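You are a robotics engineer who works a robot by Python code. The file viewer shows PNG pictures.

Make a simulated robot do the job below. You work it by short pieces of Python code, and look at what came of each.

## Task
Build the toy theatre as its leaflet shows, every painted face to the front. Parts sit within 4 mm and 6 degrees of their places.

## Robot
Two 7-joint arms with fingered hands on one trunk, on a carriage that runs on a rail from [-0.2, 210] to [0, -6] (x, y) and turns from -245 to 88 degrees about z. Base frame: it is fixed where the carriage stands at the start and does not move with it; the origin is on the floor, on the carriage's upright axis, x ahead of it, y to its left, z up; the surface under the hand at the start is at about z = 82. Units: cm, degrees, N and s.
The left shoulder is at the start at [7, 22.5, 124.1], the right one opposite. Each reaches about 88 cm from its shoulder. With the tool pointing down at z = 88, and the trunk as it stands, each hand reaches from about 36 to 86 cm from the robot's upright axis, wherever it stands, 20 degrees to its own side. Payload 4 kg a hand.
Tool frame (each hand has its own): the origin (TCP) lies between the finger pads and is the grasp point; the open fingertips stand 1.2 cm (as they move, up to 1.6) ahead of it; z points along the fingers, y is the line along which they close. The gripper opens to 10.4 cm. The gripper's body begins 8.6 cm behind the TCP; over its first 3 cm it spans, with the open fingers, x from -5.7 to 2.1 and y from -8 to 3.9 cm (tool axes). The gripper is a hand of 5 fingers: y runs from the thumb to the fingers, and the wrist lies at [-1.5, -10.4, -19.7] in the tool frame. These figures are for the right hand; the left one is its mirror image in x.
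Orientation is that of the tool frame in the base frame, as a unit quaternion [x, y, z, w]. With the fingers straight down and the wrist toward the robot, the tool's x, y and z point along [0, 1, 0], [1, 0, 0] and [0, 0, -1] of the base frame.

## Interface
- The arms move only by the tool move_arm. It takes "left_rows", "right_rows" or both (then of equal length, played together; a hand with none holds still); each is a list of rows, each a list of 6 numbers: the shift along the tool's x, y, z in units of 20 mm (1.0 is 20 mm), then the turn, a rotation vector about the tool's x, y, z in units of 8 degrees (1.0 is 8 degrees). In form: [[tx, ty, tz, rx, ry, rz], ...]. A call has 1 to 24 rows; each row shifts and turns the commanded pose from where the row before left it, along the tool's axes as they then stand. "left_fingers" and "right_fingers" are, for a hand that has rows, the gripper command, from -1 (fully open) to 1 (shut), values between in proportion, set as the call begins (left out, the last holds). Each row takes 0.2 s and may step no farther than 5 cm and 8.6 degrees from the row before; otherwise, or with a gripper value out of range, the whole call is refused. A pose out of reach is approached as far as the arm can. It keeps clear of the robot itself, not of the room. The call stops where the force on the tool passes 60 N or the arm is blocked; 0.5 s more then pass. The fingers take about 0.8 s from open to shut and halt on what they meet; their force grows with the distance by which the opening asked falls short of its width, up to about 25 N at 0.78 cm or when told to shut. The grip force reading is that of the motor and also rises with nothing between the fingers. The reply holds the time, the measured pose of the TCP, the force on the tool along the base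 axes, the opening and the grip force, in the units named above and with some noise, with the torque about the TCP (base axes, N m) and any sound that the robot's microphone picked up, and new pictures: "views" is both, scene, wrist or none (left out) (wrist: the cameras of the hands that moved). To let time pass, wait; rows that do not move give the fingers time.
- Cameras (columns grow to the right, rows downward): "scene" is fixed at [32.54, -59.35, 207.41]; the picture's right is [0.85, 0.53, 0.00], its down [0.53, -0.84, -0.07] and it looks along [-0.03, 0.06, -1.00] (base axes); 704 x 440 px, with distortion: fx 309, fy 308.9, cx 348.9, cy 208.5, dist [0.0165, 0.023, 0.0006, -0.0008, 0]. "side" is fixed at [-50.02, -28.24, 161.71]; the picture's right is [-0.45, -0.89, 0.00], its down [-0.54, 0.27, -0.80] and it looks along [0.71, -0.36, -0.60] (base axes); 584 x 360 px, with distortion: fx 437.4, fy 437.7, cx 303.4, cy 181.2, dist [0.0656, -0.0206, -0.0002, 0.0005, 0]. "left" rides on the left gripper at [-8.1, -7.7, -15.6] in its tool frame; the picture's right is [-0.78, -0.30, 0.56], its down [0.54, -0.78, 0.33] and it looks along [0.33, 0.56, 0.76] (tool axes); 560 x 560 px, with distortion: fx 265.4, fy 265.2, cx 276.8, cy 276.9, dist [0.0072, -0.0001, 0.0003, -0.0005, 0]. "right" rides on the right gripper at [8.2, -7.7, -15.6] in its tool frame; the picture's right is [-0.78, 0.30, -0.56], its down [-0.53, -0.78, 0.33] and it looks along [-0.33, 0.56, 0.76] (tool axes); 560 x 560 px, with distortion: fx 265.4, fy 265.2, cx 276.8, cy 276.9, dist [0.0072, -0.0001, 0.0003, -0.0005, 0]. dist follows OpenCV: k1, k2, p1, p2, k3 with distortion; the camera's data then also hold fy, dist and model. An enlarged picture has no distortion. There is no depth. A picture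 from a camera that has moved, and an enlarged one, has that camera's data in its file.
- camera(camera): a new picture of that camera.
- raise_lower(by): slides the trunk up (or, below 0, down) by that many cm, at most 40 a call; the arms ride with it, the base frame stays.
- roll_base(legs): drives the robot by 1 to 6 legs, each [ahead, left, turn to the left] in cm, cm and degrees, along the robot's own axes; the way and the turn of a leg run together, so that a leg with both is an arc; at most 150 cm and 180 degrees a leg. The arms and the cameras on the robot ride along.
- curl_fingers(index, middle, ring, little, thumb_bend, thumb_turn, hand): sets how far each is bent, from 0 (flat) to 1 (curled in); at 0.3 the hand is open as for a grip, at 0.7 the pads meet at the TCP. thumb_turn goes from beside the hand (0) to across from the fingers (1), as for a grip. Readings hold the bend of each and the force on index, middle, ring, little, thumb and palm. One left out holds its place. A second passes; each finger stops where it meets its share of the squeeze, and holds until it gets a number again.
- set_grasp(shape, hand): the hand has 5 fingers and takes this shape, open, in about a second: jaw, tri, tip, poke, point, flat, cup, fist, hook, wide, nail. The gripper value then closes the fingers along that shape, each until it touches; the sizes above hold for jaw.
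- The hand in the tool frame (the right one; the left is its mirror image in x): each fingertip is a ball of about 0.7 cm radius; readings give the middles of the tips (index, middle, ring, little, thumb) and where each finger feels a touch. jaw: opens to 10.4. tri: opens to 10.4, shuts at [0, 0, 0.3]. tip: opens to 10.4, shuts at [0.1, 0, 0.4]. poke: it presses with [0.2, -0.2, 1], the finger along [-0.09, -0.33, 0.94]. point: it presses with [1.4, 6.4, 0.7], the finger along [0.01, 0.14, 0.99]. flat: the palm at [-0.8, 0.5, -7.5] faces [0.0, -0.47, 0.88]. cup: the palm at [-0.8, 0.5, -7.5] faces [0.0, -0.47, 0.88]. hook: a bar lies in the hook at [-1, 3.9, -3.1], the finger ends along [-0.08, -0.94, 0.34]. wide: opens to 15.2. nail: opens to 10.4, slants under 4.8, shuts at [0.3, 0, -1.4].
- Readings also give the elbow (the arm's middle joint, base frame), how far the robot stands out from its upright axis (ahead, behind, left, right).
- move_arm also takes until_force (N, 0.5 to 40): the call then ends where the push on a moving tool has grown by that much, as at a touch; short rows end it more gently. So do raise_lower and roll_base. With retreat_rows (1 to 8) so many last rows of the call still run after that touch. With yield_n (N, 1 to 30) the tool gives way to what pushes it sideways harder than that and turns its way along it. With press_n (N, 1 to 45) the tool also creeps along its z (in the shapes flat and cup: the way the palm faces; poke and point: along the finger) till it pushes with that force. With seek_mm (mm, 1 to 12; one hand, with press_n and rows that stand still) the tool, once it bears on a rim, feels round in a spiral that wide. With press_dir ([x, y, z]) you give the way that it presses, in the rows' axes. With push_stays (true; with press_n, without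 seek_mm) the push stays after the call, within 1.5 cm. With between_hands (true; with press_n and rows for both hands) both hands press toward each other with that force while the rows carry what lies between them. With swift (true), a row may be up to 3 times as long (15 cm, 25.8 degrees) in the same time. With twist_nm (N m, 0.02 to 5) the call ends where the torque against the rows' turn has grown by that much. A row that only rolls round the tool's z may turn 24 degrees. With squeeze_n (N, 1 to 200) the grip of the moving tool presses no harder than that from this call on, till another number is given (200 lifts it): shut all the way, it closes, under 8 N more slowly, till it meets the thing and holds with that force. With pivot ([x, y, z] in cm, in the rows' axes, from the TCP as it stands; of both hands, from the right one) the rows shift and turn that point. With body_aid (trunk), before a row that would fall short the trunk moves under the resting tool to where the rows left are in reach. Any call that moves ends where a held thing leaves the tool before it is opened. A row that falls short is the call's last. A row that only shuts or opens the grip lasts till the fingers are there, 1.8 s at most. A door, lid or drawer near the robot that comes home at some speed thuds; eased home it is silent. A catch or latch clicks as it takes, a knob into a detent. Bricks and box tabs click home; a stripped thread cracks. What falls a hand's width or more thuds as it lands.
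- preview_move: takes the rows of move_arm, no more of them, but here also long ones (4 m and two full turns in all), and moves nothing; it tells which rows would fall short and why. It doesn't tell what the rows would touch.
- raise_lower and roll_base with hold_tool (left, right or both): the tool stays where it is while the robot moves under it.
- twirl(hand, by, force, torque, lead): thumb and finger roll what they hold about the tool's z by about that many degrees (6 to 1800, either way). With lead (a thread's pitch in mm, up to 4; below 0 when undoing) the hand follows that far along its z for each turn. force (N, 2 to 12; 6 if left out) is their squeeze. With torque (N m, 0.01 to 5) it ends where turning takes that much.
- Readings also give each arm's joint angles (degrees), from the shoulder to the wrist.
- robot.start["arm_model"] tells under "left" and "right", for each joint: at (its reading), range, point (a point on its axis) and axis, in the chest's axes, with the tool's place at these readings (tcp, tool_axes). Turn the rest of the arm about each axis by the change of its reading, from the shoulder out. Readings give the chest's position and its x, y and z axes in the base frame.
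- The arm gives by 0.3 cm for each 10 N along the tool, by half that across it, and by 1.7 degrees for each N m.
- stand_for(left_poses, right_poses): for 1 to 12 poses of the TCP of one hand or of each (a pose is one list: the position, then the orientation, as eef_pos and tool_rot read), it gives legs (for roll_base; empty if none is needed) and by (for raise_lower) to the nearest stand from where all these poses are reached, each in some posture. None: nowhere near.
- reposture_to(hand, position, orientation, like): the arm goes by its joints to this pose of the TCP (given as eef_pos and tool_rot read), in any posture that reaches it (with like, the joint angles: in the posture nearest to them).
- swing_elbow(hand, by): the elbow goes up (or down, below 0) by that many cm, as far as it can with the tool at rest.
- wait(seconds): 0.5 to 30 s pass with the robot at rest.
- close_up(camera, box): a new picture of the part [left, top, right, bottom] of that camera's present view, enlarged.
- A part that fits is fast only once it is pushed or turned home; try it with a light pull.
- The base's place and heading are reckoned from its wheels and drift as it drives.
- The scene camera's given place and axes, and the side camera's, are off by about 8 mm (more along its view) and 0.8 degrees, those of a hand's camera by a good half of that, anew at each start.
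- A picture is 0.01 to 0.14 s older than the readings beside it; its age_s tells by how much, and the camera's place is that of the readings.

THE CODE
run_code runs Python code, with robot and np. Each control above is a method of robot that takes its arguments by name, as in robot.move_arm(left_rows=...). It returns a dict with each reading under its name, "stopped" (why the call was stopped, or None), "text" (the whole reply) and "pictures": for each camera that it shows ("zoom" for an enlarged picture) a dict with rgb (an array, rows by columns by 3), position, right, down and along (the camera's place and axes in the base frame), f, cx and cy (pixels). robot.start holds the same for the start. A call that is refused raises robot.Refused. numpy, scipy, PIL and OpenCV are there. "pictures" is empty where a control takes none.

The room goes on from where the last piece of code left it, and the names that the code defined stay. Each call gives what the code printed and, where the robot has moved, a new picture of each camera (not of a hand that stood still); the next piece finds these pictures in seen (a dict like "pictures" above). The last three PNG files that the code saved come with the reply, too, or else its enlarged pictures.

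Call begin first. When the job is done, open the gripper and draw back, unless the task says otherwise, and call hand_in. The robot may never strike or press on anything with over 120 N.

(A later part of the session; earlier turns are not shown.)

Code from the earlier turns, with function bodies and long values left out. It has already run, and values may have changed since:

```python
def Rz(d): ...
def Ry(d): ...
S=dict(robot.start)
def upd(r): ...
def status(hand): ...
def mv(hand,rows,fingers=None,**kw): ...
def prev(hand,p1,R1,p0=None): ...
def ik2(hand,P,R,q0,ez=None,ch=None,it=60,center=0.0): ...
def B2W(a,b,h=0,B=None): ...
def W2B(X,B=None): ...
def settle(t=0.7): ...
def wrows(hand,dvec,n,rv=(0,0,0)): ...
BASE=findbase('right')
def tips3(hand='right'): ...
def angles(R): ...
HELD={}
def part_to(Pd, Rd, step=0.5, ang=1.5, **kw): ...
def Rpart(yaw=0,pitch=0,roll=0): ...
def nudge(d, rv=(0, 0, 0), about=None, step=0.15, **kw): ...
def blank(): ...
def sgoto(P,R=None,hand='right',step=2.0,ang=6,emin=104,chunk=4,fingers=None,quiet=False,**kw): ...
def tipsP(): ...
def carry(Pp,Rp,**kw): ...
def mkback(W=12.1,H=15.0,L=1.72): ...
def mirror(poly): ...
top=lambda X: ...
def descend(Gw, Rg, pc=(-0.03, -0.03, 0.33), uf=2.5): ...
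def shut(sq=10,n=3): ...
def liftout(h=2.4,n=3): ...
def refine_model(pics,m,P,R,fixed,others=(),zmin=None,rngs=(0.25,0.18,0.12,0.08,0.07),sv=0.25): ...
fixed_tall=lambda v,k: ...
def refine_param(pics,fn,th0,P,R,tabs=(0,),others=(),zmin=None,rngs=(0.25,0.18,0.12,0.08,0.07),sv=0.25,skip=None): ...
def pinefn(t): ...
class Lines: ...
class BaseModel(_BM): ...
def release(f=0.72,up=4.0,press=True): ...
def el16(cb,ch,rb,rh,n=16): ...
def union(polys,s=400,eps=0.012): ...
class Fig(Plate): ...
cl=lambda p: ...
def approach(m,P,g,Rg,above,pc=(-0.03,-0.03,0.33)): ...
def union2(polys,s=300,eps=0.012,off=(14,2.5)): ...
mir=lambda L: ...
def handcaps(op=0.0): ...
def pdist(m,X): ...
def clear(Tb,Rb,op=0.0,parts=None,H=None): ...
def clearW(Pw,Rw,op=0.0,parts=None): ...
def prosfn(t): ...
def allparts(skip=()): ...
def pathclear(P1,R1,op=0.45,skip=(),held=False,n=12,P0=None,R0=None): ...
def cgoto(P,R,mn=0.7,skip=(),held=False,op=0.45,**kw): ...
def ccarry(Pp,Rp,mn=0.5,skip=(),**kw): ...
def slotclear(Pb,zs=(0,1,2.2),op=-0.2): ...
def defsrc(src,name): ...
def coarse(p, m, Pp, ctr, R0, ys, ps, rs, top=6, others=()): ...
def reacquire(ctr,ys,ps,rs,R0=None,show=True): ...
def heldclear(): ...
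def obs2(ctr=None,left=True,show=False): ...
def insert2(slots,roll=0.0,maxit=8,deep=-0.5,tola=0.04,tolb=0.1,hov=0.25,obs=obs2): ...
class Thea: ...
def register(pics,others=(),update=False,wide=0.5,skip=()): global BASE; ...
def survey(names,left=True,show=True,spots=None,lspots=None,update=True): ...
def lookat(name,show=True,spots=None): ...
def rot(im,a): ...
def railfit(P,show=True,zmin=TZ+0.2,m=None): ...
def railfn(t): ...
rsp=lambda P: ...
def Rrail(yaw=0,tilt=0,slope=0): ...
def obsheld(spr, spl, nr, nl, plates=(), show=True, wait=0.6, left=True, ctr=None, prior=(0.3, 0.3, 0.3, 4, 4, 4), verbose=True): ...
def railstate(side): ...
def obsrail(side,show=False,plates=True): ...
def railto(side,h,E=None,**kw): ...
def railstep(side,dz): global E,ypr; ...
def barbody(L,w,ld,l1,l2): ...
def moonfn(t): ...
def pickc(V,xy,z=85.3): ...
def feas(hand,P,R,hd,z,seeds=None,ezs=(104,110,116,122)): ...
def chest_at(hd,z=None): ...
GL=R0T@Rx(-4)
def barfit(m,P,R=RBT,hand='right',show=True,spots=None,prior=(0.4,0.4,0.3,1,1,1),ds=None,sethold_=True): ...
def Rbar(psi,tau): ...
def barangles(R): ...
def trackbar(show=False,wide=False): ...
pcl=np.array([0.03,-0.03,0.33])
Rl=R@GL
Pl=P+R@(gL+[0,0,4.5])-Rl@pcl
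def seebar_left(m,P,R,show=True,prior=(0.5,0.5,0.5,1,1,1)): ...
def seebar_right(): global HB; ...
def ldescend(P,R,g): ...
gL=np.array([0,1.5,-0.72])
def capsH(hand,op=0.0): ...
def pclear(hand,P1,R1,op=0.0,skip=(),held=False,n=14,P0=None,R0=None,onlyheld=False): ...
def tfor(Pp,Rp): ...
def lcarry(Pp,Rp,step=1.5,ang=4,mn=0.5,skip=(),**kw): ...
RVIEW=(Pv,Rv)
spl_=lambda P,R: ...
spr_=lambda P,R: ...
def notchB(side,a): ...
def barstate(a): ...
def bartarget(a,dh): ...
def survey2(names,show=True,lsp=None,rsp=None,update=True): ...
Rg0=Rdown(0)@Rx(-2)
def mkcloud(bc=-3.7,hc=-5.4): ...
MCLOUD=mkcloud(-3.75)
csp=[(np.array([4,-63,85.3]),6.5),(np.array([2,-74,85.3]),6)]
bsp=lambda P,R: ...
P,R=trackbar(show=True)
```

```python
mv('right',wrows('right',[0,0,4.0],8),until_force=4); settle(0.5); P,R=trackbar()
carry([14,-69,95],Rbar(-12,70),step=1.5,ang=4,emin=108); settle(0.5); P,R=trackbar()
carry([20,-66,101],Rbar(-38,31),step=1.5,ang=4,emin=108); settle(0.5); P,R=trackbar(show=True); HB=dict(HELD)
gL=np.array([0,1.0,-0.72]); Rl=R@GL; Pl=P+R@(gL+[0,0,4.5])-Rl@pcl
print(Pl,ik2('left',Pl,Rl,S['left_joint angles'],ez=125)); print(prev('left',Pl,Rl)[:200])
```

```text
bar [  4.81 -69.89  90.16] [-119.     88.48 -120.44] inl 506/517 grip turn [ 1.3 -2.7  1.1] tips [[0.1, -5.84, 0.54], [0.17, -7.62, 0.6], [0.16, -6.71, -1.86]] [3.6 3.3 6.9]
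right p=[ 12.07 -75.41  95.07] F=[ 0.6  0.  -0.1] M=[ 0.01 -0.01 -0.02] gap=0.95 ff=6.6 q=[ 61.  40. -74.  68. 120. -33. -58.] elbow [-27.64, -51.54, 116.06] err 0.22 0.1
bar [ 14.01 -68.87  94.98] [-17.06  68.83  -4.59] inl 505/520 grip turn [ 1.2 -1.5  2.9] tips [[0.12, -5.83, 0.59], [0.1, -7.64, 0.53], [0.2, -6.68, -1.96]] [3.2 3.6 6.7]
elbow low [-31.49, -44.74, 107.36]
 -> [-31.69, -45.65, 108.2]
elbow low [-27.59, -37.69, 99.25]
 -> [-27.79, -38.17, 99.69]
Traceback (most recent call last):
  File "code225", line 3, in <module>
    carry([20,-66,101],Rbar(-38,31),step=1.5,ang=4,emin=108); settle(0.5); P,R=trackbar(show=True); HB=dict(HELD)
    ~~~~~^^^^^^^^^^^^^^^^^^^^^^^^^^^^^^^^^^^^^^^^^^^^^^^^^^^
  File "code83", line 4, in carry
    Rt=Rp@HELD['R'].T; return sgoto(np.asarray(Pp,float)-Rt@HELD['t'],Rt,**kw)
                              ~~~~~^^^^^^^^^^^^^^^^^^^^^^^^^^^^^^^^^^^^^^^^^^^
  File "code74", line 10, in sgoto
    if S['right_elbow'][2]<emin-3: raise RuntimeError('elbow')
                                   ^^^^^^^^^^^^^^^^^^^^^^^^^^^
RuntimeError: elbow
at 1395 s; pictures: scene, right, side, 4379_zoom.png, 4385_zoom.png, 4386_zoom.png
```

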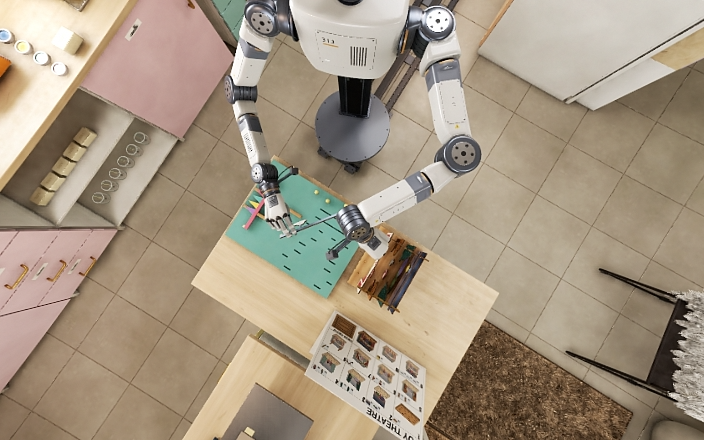

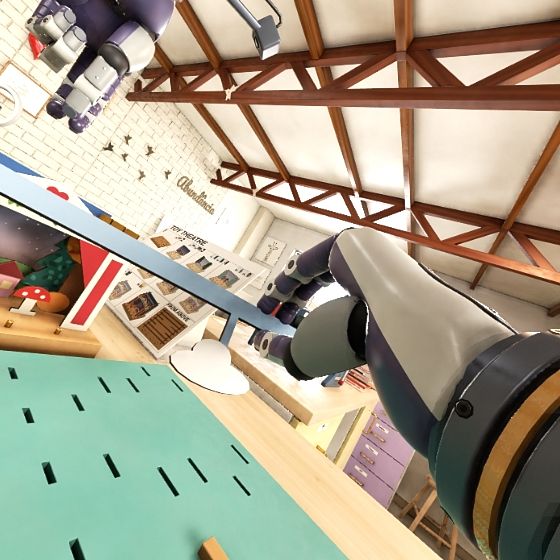

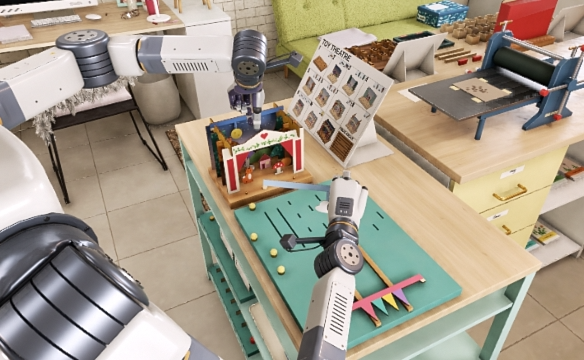

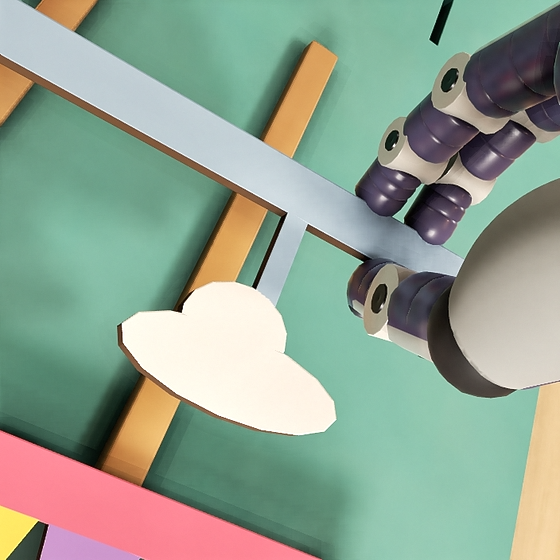

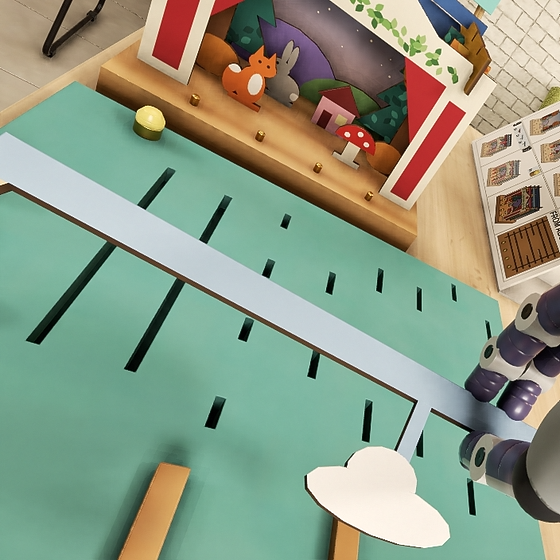

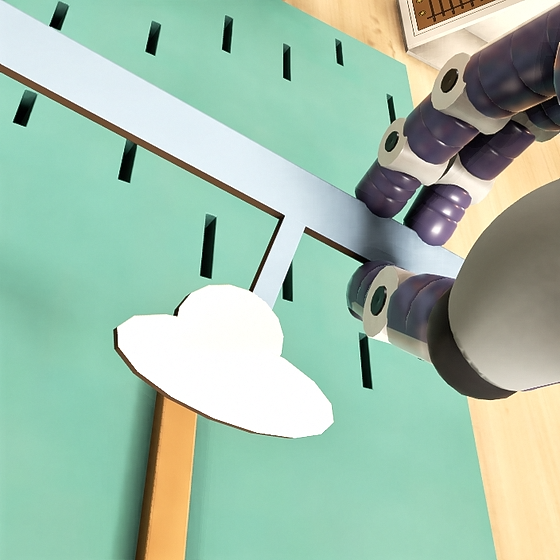

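```python
print(status('right'),S['right_elbow'],S['chest position']); P,R=trackbar(); blank()
Pt,Rt=tfor([20,-66,101],Rbar(-38,31)); print(Pt,prev('right',Pt,Rt)[:300])
```

```text
right p=[ 15.32 -71.12 100.58] F=[-0.1  0.6 -0.3] M=[-0.01  0.    0.  ] gap=0.99 ff=6.7 q=[  20.   29.  -30.   93.  160.   -3. -123.] [-27.79, -38.17, 99.69] [0.03, -5.96, 127.58]
bar [ 19.91 -65.97 100.91] [-36.55  30.98  -0.28] inl 506/512 grip turn [ 2.  -1.5  1.3] tips [[0.11, -5.89, 0.46], [0.08, -7.69, 0.47], [0.14, -6.76, -1.99]] [3.4 3.  6.4]
[ 15.42 -70.99 100.54] every row is in reach
right fingertips at the last pose, as now bent (base frame): [[16.7, -70.7, 101.3], [15.5, -72.1, 101.4], [9.1, -69.3, 103.3], [8.0, -69.9, 103.4], [15.2, -70.6, 99.3]]
at 1395 s; pictures: scene, side, a.png
```

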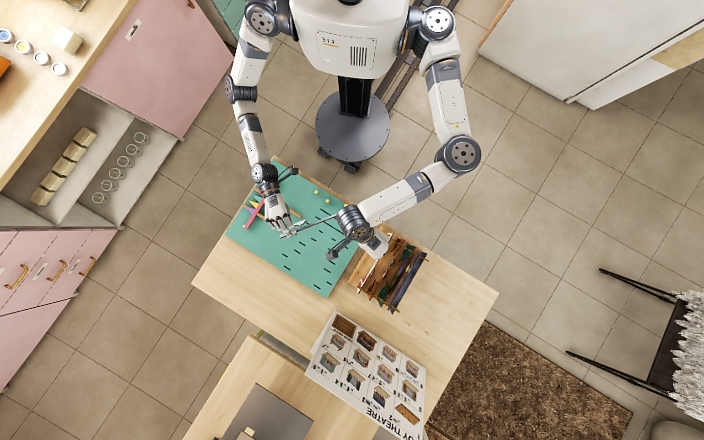

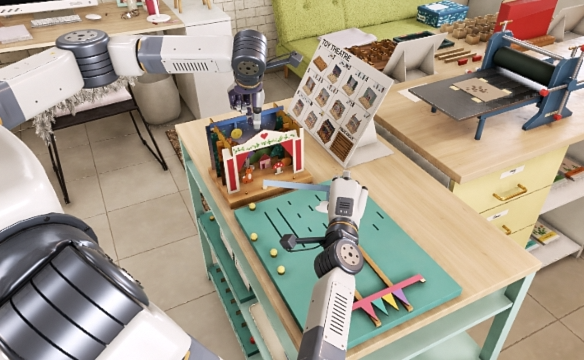

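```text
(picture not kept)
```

```python
HB=dict(HELD)
gL=np.array([0,1.0,-0.72]); Rl=R@GL; Pl=P+R@(gL+[0,0,4.5])-Rl@pcl
print(Pl,ik2('left',Pl,Rl,S['left_joint angles'],ez=125)); print(prev('left',Pl,Rl)[:100])
sgoto(Pl+[3,2,2.5],Rl,hand='left',chunk=8,fingers=0.68,until_force=4)
sgoto(Pl,Rl,hand='left',step=1,chunk=8,until_force=3); settle(0.5)
P,R=seebar_right(); P1,R1=seebar_left(MCLOUD,P,R)
```

```text
[ 22.21 -66.44 104.43] (array([ 85.15,   0.93, -81.19,  51.  ,  70.89, -91.68,  79.67]), np.float64(8.832227800073934e-05), array([ 35.36, -35.47, 125.  ]))
every row is in reach
left fingertips at the last pose, as now bent (base frame): [[22.7, -67.9, 103
left p=[ 25.28 -64.48 106.86] F=[-0.6  0.4  0.1] M=[-0.02  0.01 -0.01] gap=1.65 ff=0.1 q=[ 88.   8. -82.  59.  74. -93.  81.] elbow [38.99, -33.86, 126.81] err 0.11 0.3
left p=[ 22.22 -66.36 104.42] F=[-0.5 -0.3 -0.8] M=[0.02 0.01 0.  ] gap=1.65 ff=0.1 q=[ 86.   1. -83.  51.  73. -91.  80.] elbow [35.38, -35.54, 125.3] err 0.08 0.6
bar [ 19.93 -65.96 100.92] [-36.58  31.    -0.33] inl 505/512 grip turn [ 2.1 -1.5  1.4] tips [[0.1, -5.89, 0.46], [0.08, -7.69, 0.47], [0.14, -6.76, -1.99]] [3.4 2.9 6.5]
left sees [ 19.84 -65.86 101.02] diff [-0.17  0.02  0.02] [ 0.34 -0.21 -0.05] inl 307/324 tips [[1.62, 0.15, 3.86], [1.68, 1.9, 3.96], [-1.48, 0.98, 3.77]]
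at 1404 s; pictures: scene, left, side, a.png
```

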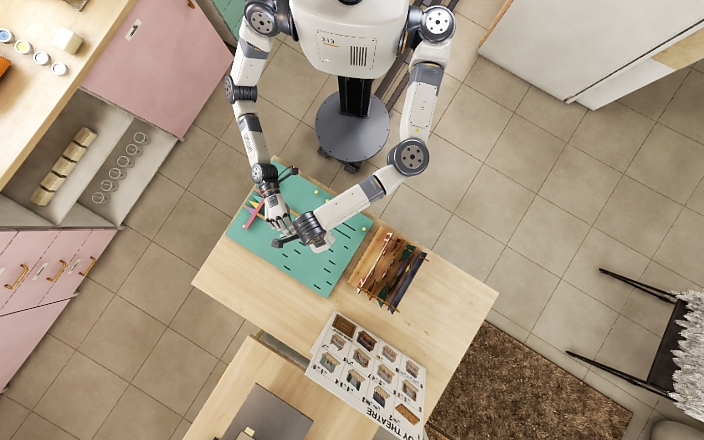

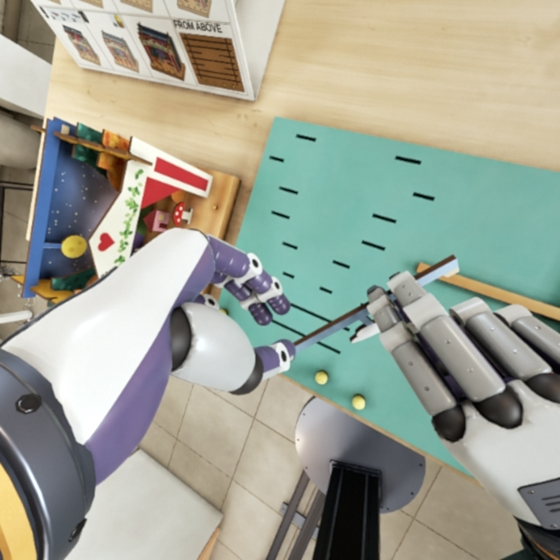

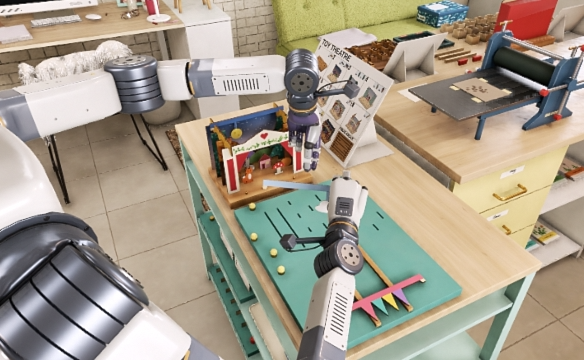

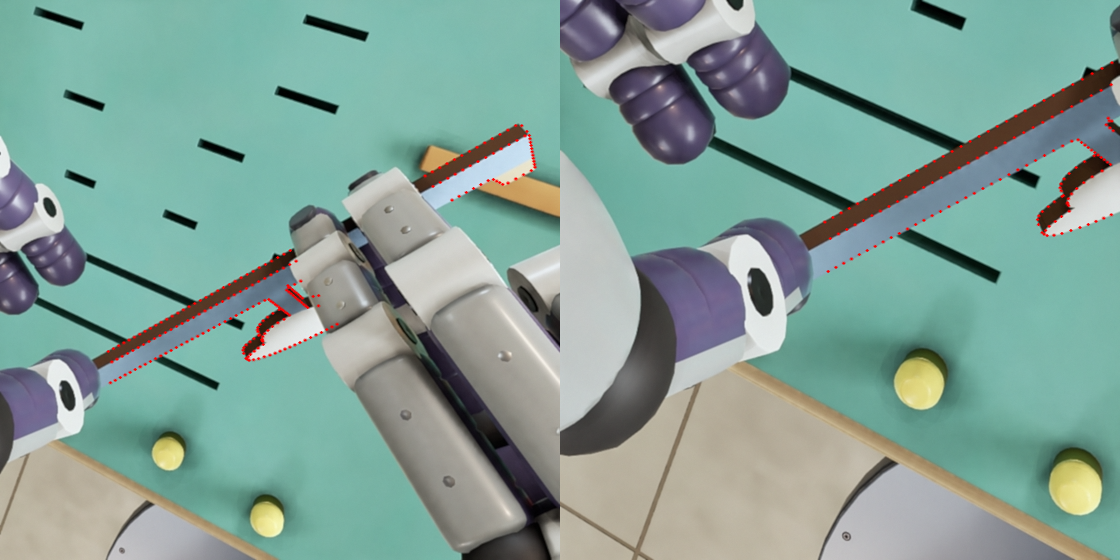

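```python
ldescend(P1,R1,gL+[0.1,0,0])
P,R=seebar_right(); P1,R1=seebar_left(MCLOUD,P,R,show=False); print(tips3('left'),status('left')); blank()
```

```text
bar [ 19.93 -65.96 100.92] [-36.56  31.02  -0.33] inl 494/496 grip turn [ 2.1 -1.5  1.4] tips [[0.1, -5.89, 0.46], [0.08, -7.69, 0.47], [0.14, -6.76, -1.99]] [3.4 2.9 6.4]
left sees [ 19.89 -65.89 101.18] diff [-0.2   0.03  0.18] [ 0.34 -0.15 -0.06] inl 294/315 tips [[1.73, 0.08, -0.69], [1.79, 1.84, -0.59], [-1.37, 0.92, -0.81]]
idx [-0.87  1.49  0.43] mid [0.88 1.56 0.33] th [-0.03 -1.61  0.33] f [0.  0.  0.1] gap 1.65 left p=[ 20.34 -65.   100.55] F=[-0.3  0.  -0.2] M=[ 0.   -0.02 -0.02] gap=1.65 ff=0.1 q=[ 82.   2. -84.  56.  70. -89.  85.]
at 1408 s; pictures: scene, left, side, a.png
```

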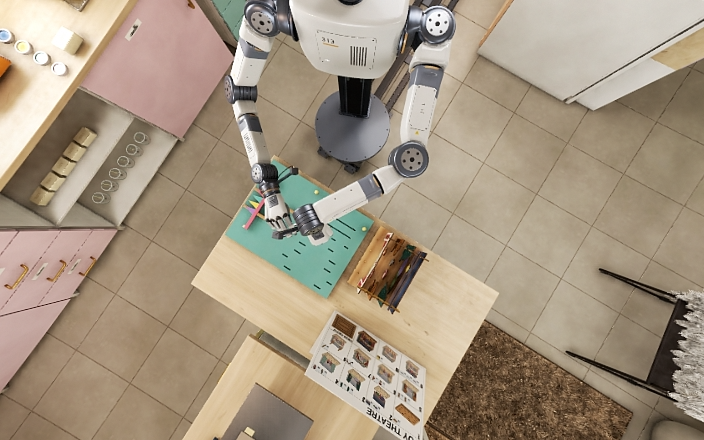

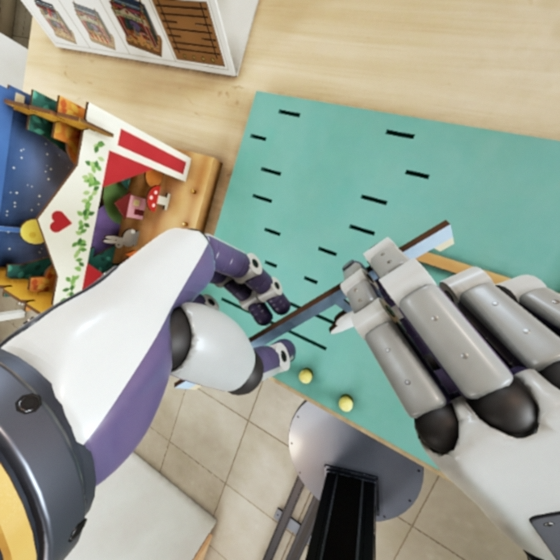

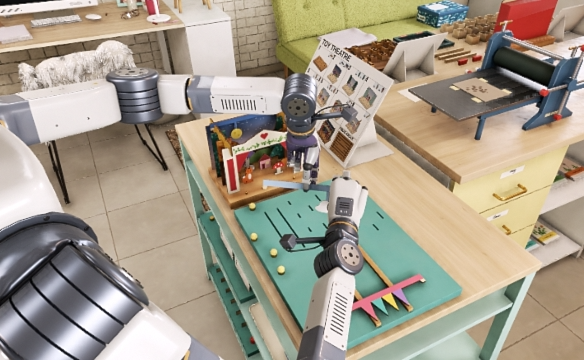

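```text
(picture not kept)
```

```python
mv('left',[[0]*6]*6,fingers=1.0,squeeze_n=10)
for i in range(3):
    settle(0.5); print(tips3('left'),'|',tips3('right'))
print(status('left')); print(status('right'))
P,R=seebar_right(); P1,R1=seebar_left(MCLOUD,P,R)
```

```text
idx [-0.87  0.65  0.39] mid [0.77 0.65 0.39] th [-0.03 -0.81  0.28] f [ 4.6  5.5 10. ] gap 0.00 | idx [0.9  1.09 0.38] mid [-0.9   1.16  0.31] th [-0.13 -1.26  0.33] f [3.5 3.  6.5] gap 0.99
idx [-0.87  0.65  0.39] mid [0.77 0.65 0.39] th [-0.03 -0.81  0.28] f [ 4.6  5.4 10. ] gap 0.00 | idx [0.9  1.09 0.38] mid [-0.9   1.16  0.31] th [ 0.01 -1.29  0.19] f [3.4 3.  6.5] gap 0.99
idx [-0.87  0.65  0.39] mid [0.77 0.65 0.39] th [-0.03 -0.81  0.28] f [ 4.5  5.5 10. ] gap 0.00 | idx [0.9  1.09 0.38] mid [-0.9   1.16  0.31] th [ 0.01 -1.29  0.19] f [3.4 2.8 6.5] gap 0.99
left p=[ 20.35 -65.01 100.55] F=[ 0.3 -0.2  0. ] M=[ 0.    0.01 -0.01] gap=0.00 ff=9.8 q=[ 82.   2. -84.  56.  70. -89.  85.]
right p=[ 15.37 -70.99 100.62] F=[ 0.1 -0.6  0. ] M=[ 0.01  0.03 -0.02] gap=0.99 ff=6.5 q=[  19.   29.  -30.   93.  161.   -3. -124.]
bar [ 19.89 -65.92 100.9 ] [-36.13  31.2   -0.48] inl 472/477 grip turn [ 2.4 -1.7  1. ] tips [[0.11, -5.89, 0.47], [0.07, -7.7, 0.46], [0.0, -6.68, -1.95]] [3.4 2.8 6.5]
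left sees [ 19.84 -65.85 101.16] diff [-0.2   0.03  0.18] [ 0.37 -0.15 -0.08] inl 271/288 tips [[0.94, 0.08, -0.65], [0.94, 1.72, -0.65], [-0.52, 0.93, -0.64]]
at 1411 s; pictures: scene, left, side, a.png
```

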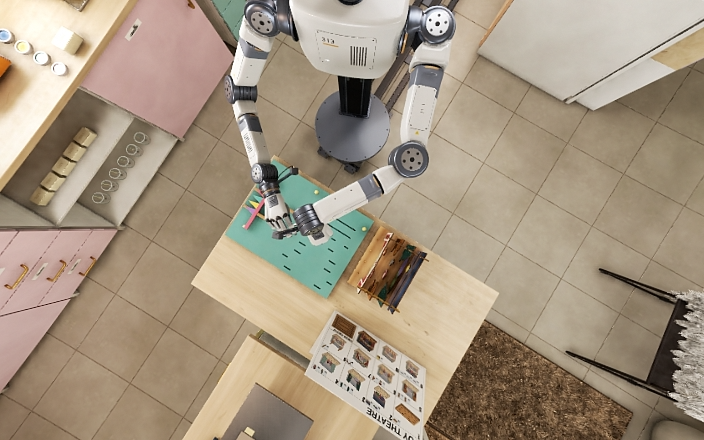

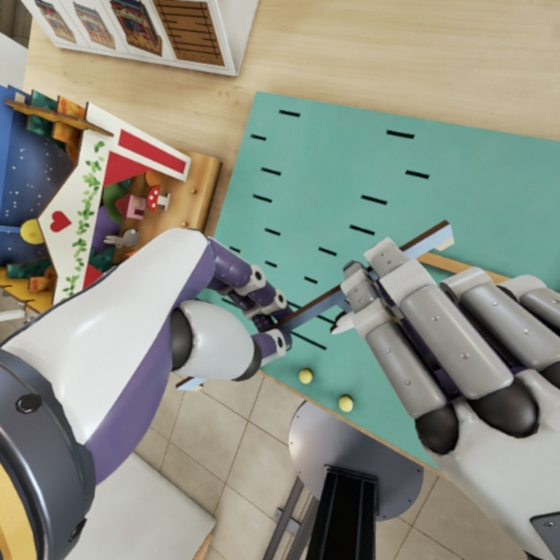

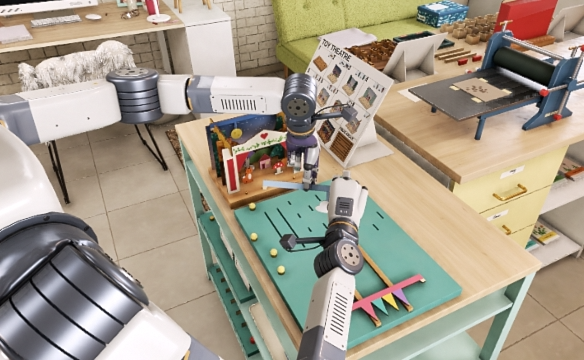

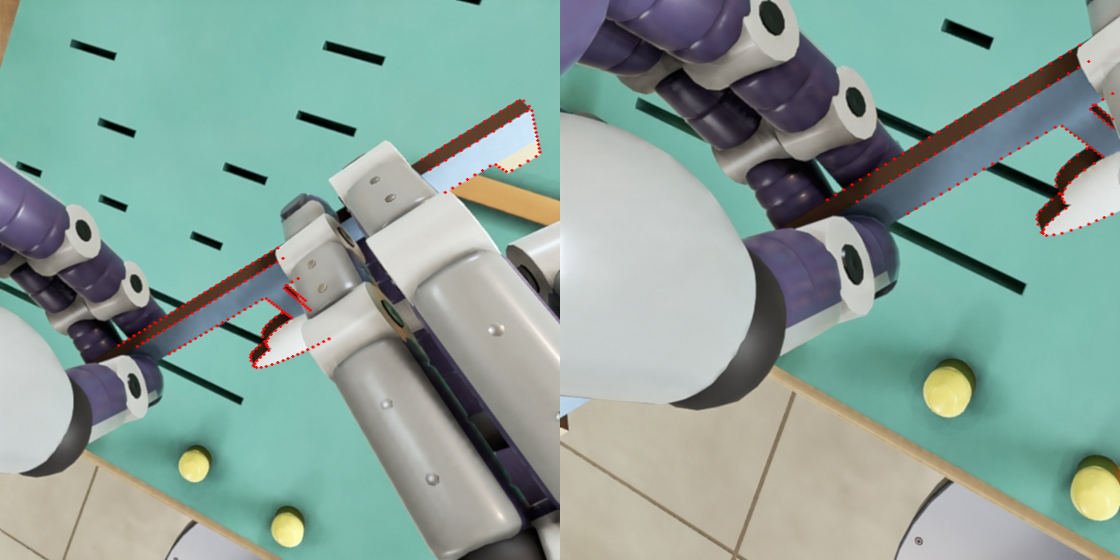

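```python
print(robot.preview_move(right_rows=[[0,0,-0.5,0,0,0]]*8)['text'][:200])
mv('right',[[0]*6]*5,fingers=0.55); settle(0.6); print(tips3('left'),'|',tips3('right'))
P,R=trackbar()
mv('right',[[0,0,-0.25,0,0,0]]*6,until_force=3); print(status('right'),S['right_elbow'])
mv('right',[[0,0,-0.5,0,0,0]]*5,until_force=3); print(status('right'),S['right_elbow'])
settle(0.6); P,R=trackbar(show=True)
```

```text
every row is in reach
right fingertips at the last pose, as now bent (base frame): [[10.9, -66.8, 105.3], [9.8, -68.3, 105.3], [3.3, -65.6, 107.2], [2.2, -66.3, 107.3], [9.4, -66.7, 103.2]]
idx [-0.87  0.65  0.39] mid [0.77 0.65 0.39] th [-0.03 -0.81  0.28] f [ 4.5  5.5 10.1] gap 0.00 | idx [0.95 1.83 0.42] mid [-0.92  1.84  0.33] th [-0.07 -1.88  0.37] f [0.  0.1 0. ] gap 2.35
bar [ 19.83 -65.85 101.15] [-36.1   31.04   1.06] inl 256/285 grip turn [-1.2 -4.2 -0.3] tips [[0.94, 0.08, -0.64], [0.95, 1.72, -0.67], [-0.52, 0.93, -0.65]] [ 4.5  5.5 10.1]
right p=[ 13.13 -69.56 102.06] F=[-0.6  0.7  0.3] M=[0.01 0.   0.01] gap=2.35 ff=0.0 q=[  16.   33.  -29.   99.  161.   -1. -122.] [-30.35, -37.22, 100.33]
right p=[  9.63 -66.93 104.47] F=[ 1.  -0.2 -0.4] M=[0.   0.03 0.01] gap=2.35 ff=0.1 q=[  11.   40.  -26.  109.  161.    2. -118.] [-34.53, -36.04, 101.74]
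bar [ 19.81 -65.87 101.15] [-35.93  31.1    1.37] inl 377/388 grip turn [-1.4 -4.3 -0.4] tips [[0.94, 0.1, -0.64], [0.95, 1.73, -0.68], [-0.52, 0.95, -0.66]] [ 4.5  5.5 10. ]
at 1418 s; pictures: scene, right, side, a.png
```

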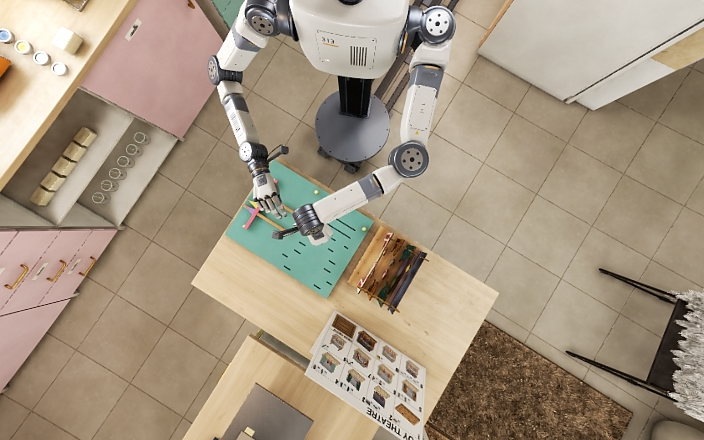

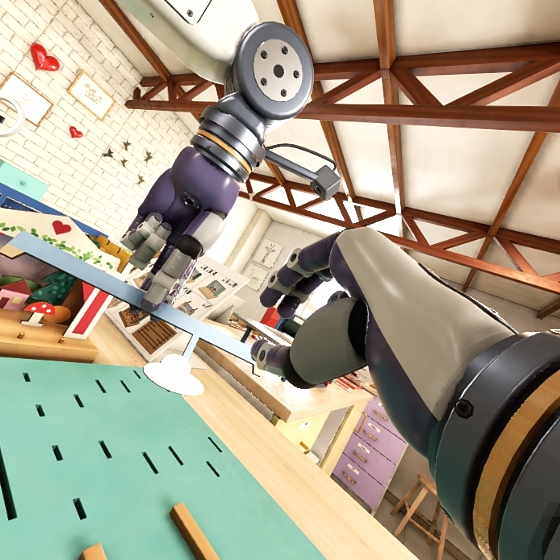

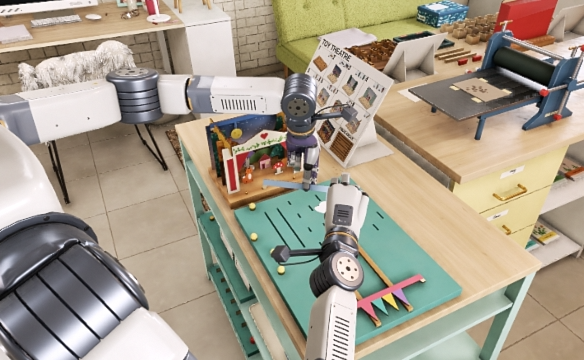

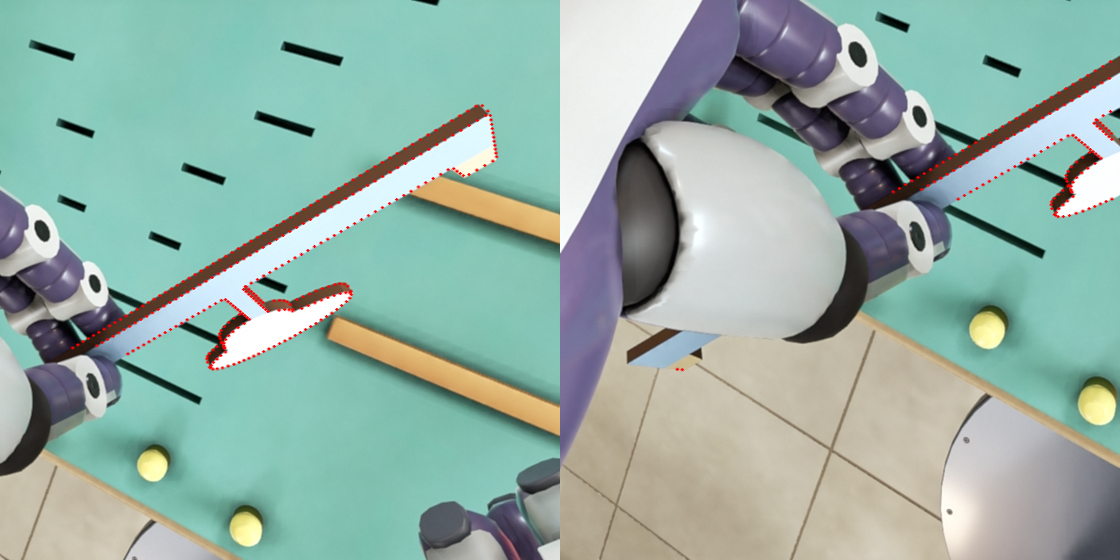

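```python
lcarry([25,-64,105],Rbar(-20,16)); P,R=trackbar()
lcarry(B2W(-18,0.5,22),Rpart()); settle(0.5); P,R=trackbar()
lcarry(B2W(-11,0,25),Rpart()); P,R=trackbar()
lcarry(B2W(0,0,25),Rpart()); settle(0.5); P,R=trackbar(); print(W2B(P),angles(R))
lcarry(B2W(0,0,21.5),Rpart(),step=0.8,until_force=2); settle(0.5)
P,R=trackbar(show=True); print(W2B(P),angles(R))
print(prev('right',*RVIEW)[:200])
```

```text
clear ((10.94, 'floor', 0), np.float64(0.0))
left p=[ 25.49 -63.16 104.52] F=[-0.3 -0.5 -0.2] M=[ 0.04 -0.01 -0.03] gap=0.00 ff=10.2 q=[ 86.   9. -87.  73.  61. -98. 108.] elbow [39.56, -33.63, 125.5] err 0.10 0.3
bar [ 25.14 -64.08 105.06] [-20.28  15.95  -0.06] inl 377/387 grip turn [-1.4 -4.3 -0.3] tips [[0.93, 0.09, -0.63], [0.94, 1.73, -0.67], [-0.53, 0.94, -0.65]] [ 4.5  5.5 10. ]
clear ((9.39, 'pros', 4), np.float64(1.0))
left p=[ 34.81 -63.63 106.03] F=[-0.4 -0.3  0.3] M=[ 0.01 -0.03 -0.02] gap=0.00 ff=10.0 q=[  88.    7.  -93.   63.   54. -108.  120.] elbow [38.77, -34.05, 127.1] err 0.14 0.3
bar [ 34.42 -64.79 106.67] [ 4.61 -0.27 -0.43] inl 399/425 grip turn [-1.4 -4.2 -3.7] tips [[0.98, 0.02, -0.81], [0.96, 1.78, -0.87], [-0.4, 1.01, -0.82]] [ 4.4  5.8 10.3]
clear ((4.35, 'pros', 99), np.float64(1.0))
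left p=[ 42.   -64.26 108.94] F=[-0.2 -0.2 -0.3] M=[-0.02  0.01 -0.07] gap=0.00 ff=10.0 q=[  91.   14.  -92.   63.   52. -103.  109.] elbow [42.43, -32.18, 128.68] err 0.16 0.2
bar [ 41.76 -65.28 109.51] [ 0.99  0.22 -1.58] inl 398/425 grip turn [-0.1 -4.5 -3.8] tips [[0.88, -0.0, -0.7], [0.86, 1.76, -0.73], [-0.5, 0.99, -0.7]] [ 4.3  6.  10.2]
clear ((1.87, 'pros', 99), np.float64(0.38))
left p=[ 53.05 -63.96 108.95] F=[-1.7 -0.2 -0.2] M=[0.   0.02 0.01] gap=0.00 ff=9.5 q=[ 91.  20. -92.  53.  51. -94.  97.] elbow [44.98, -29.88, 128.22] err 0.19 0.3
bar [ 52.6  -64.93 109.43] [ 1.73 -0.51  0.28] inl 373/434 grip turn [-0.6 -4.1 -4.4] tips [[0.88, -0.0, -0.69], [0.87, 1.76, -0.73], [-0.49, 1.01, -0.69]] [ 3.8  6.5 10.4]
[ 0.01 -0.   25.08] [ 0.71 -0.51  0.28]
clear ((2.58, 'treeR', 99), np.float64(1.0))
left p=[ 52.69 -63.97 105.49] F=[ 0.2  1.  -0.6] M=[ 0.03 -0.01  0.01] gap=0.00 ff=10.0 q=[ 88.  20. -93.  54.  50. -92.  99.] elbow [45.23, -29.73, 126.62] err 0.18 0.1
bar [ 52.38 -64.84 105.97] [ 1.06 -0.4  -0.14] inl 411/429 grip turn [-0.6 -3.9 -4.4] tips [[0.88, 0.0, -0.71], [0.88, 1.77, -0.75], [-0.49, 1.01, -0.71]] [ 4.1  6.4 10.3]
[-0.21  0.09 21.61] [ 0.05 -0.4  -0.14]
every row is in reach
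right fingertips at the last pose, as now bent (base frame): [[23.3, -63.8, 109.0], [22.7, -65.5, 108.5], [16.2, -65.4, 109.8], [15.3, -66.3, 109.7], [20.9, -63.1, 106.0]]
at 1429 s; pictures: scene, left, side, a.png
```

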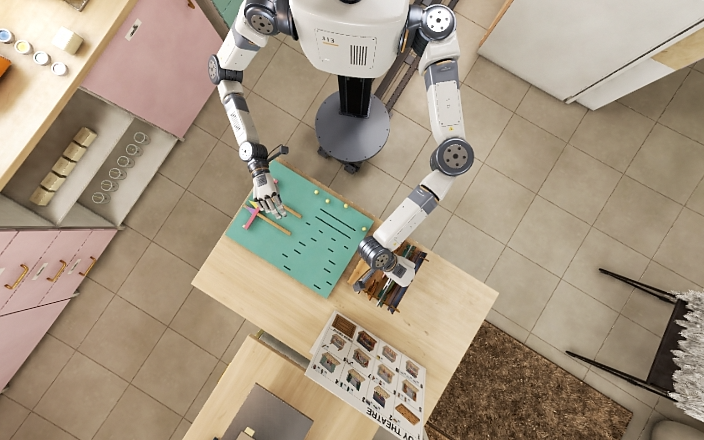

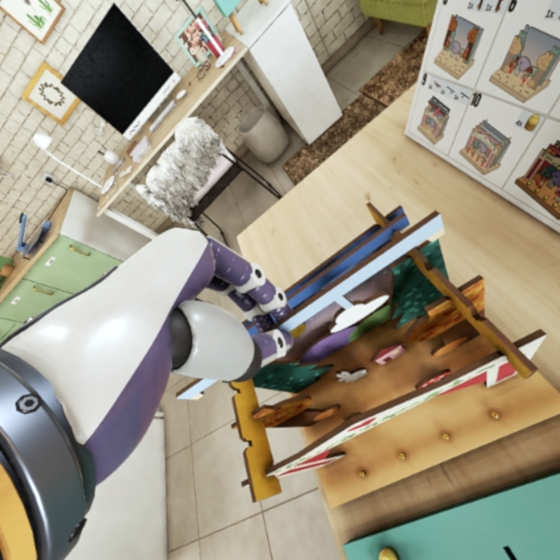

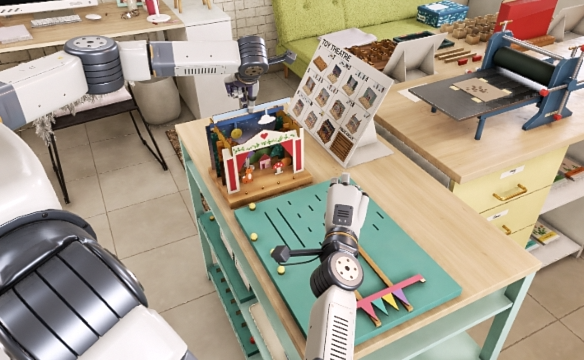

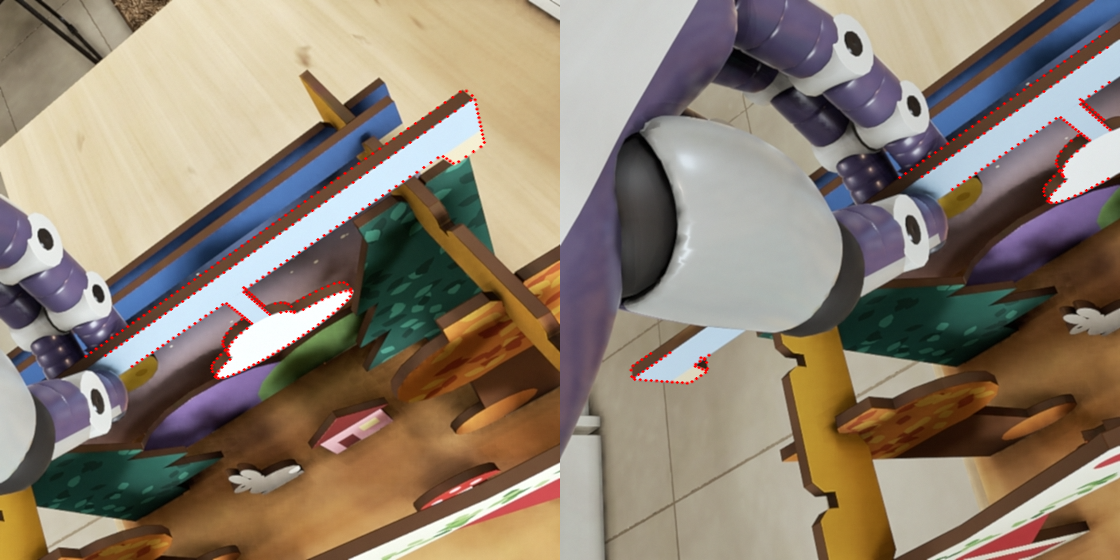

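```python
sgoto(*RVIEW,emin=96)
r=upd(robot.swing_elbow(hand='right',by=14)); print(status('right'),S['right_elbow'])
P,R=obsheld(spr_,spl_,2,3,show=False); barstate(0)
Pt,Rt=tfor(*bartarget(0,0)); print(clear(W2B(Pt),Rz(-BASE[3])@Rt,H=capsH('left',0.7))[:4])
part_to(*bartarget(0,2.2),until_force=2)
P,R=obsheld(spr_,spl_,2,3,show=True); barstate(0)
```

```text
right p=[ 21.89 -63.75 107.55] F=[ 0.9  1.7 -0.8] M=[0.03 0.01 0.  ] gap=2.35 ff=0.1 q=[ 56.  44. -72. 100. 162.   4. -79.] elbow [-30.14, -49.75, 113.66] err 0.11 0.3
right p=[ 21.85 -63.9  107.52] F=[ 0.3 -0.2 -0.5] M=[-0.03 -0.01 -0.01] gap=2.35 ff=0.1 q=[  91.   41. -121.  100.  109.   29.   -3.] [-26.93, -54.13, 127.26]
base r 2985/4260 l 2152/2516 held 1131/1230 [-0.17 -0.03 21.58] F [0.2 0.3 0.2]
  need L [ 0.11  0.01 -4.69] R [ 0.21  0.02 -4.81] ang [-0.1  -0.53 -0.32] F [0.2 0.3 0.2] M [ 0.02 -0.01 -0.04]
[(0.46, 'moon', 4), (3.21, 'pros', 13), (3.28, 'back', 4), (5.23, 'treeL', 12)]
base r 2910/4136 l 1922/2311 held 1027/1101 [ 0.02 -0.13 19.01] F [-0.7  0.1  0.2]
  need L [-0.05  0.1  -2.16] R [ 0.02  0.11 -2.19] ang [-0.03  0.29 -0.05] F [-0.7  0.1  0.2] M [-0.01 -0.02  0.02]
at 1437 s; pictures: scene, right, left, side, a.png
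```

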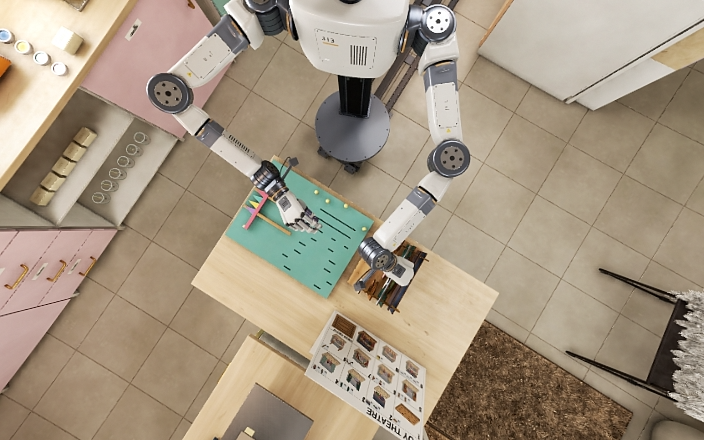

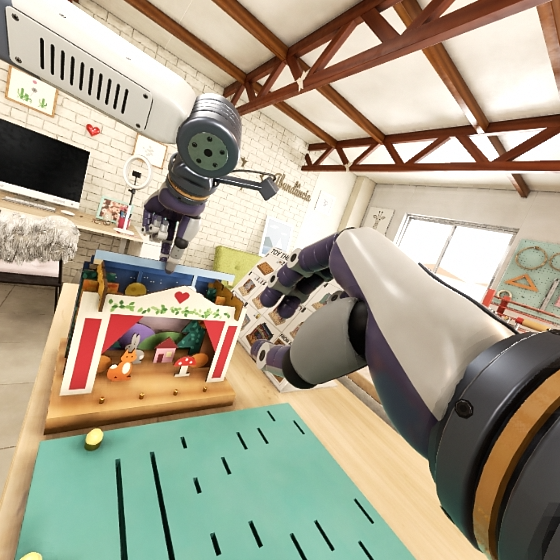

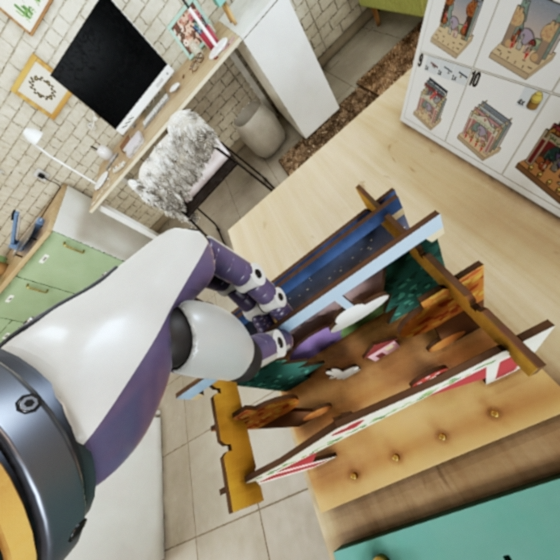

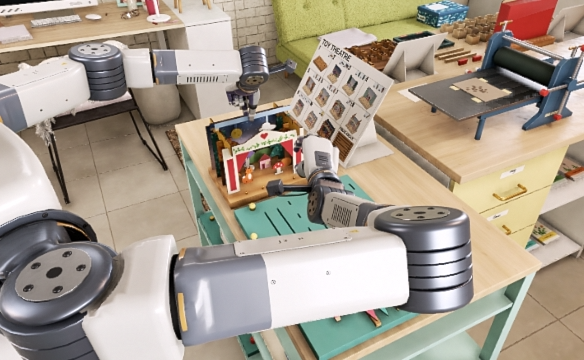

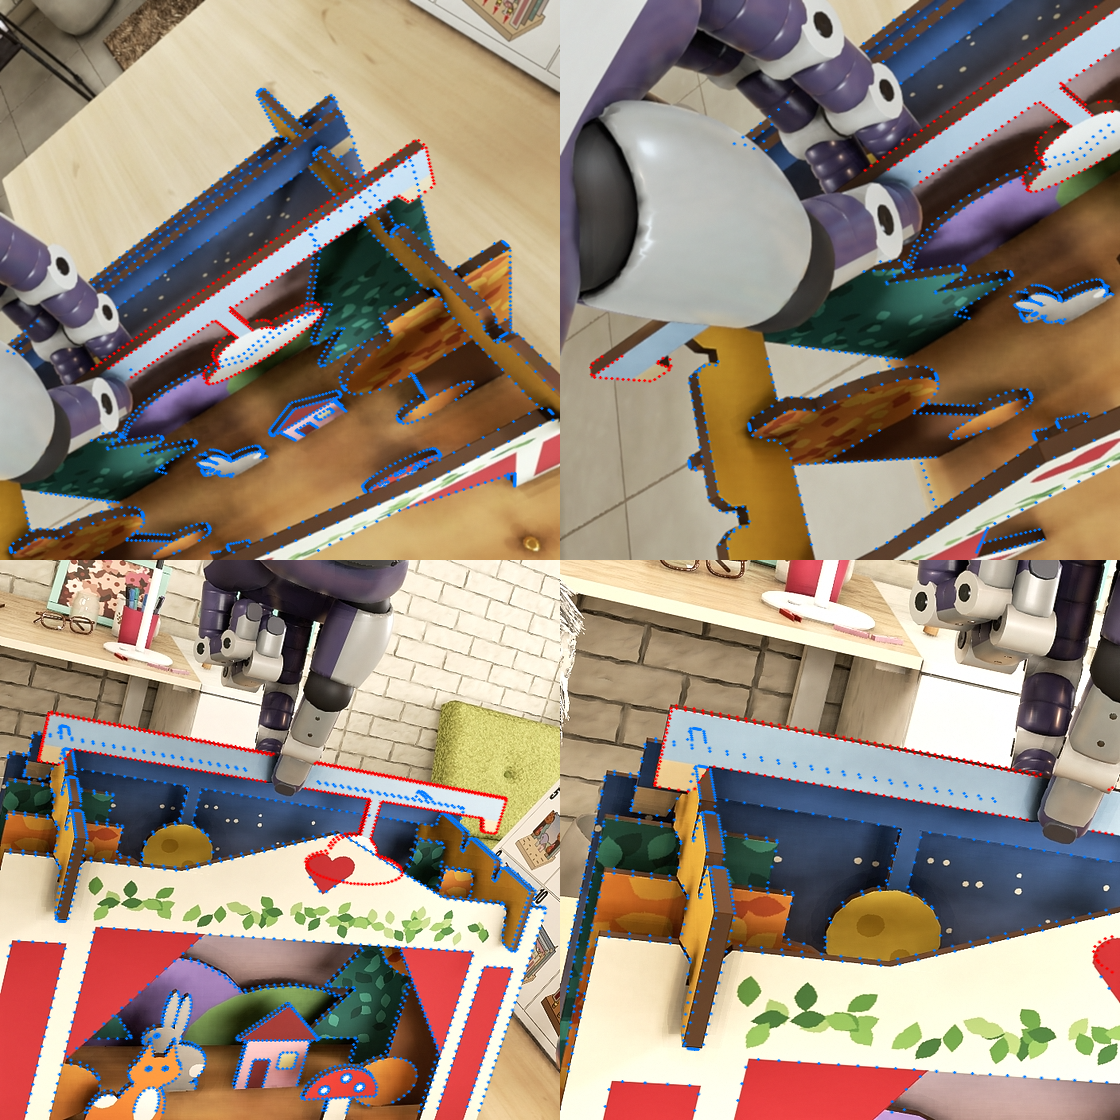

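```python
nudge([-0.01,0.1,-0.9],step=0.2,until_force=2)
P,R=obsheld(spr_,spl_,2,3,show=False); o=barstate(0)
if np.abs(o[:,:2]).max()<0.18:
    c=o.mean(0); r=nudge([c[0],c[1],c[2]+0.03],step=0.12,until_force=2.5)
    P,R=obsheld(spr_,spl_,2,3,show=True); o=barstate(0); print(tips3('left'))
else: blank()
```

```text
base r 2809/4034 l 1911/2268 held 963/1035 [ 0.05 -0.05 18.08] F [0.3 0.6 0.1]
  need L [-0.08  0.02 -1.23] R [-0.    0.03 -1.26] ang [-0.04  0.37 -0.05] F [0.3 0.6 0.1] M [ 0.    0.04 -0.03]
base r 2408/3736 l 2047/2546 held 820/944 [ 0.02  0.06 16.84] F [-0.4  0.  -0.2]
  need L [ 0.01 -0.1  -0.05] R [-0.03 -0.09  0.02] ang [0.28 0.43 0.24] F [-0.4  0.  -0.2] M [ 0.   -0.04  0.  ]
idx [-0.94  0.7   0.41] mid [0.83 0.49 0.41] th [-0.03 -0.81  0.28] f [ 3.2  6.9 10.1] gap 0.00
at 1442 s; pictures: scene, left, side, a.png
```

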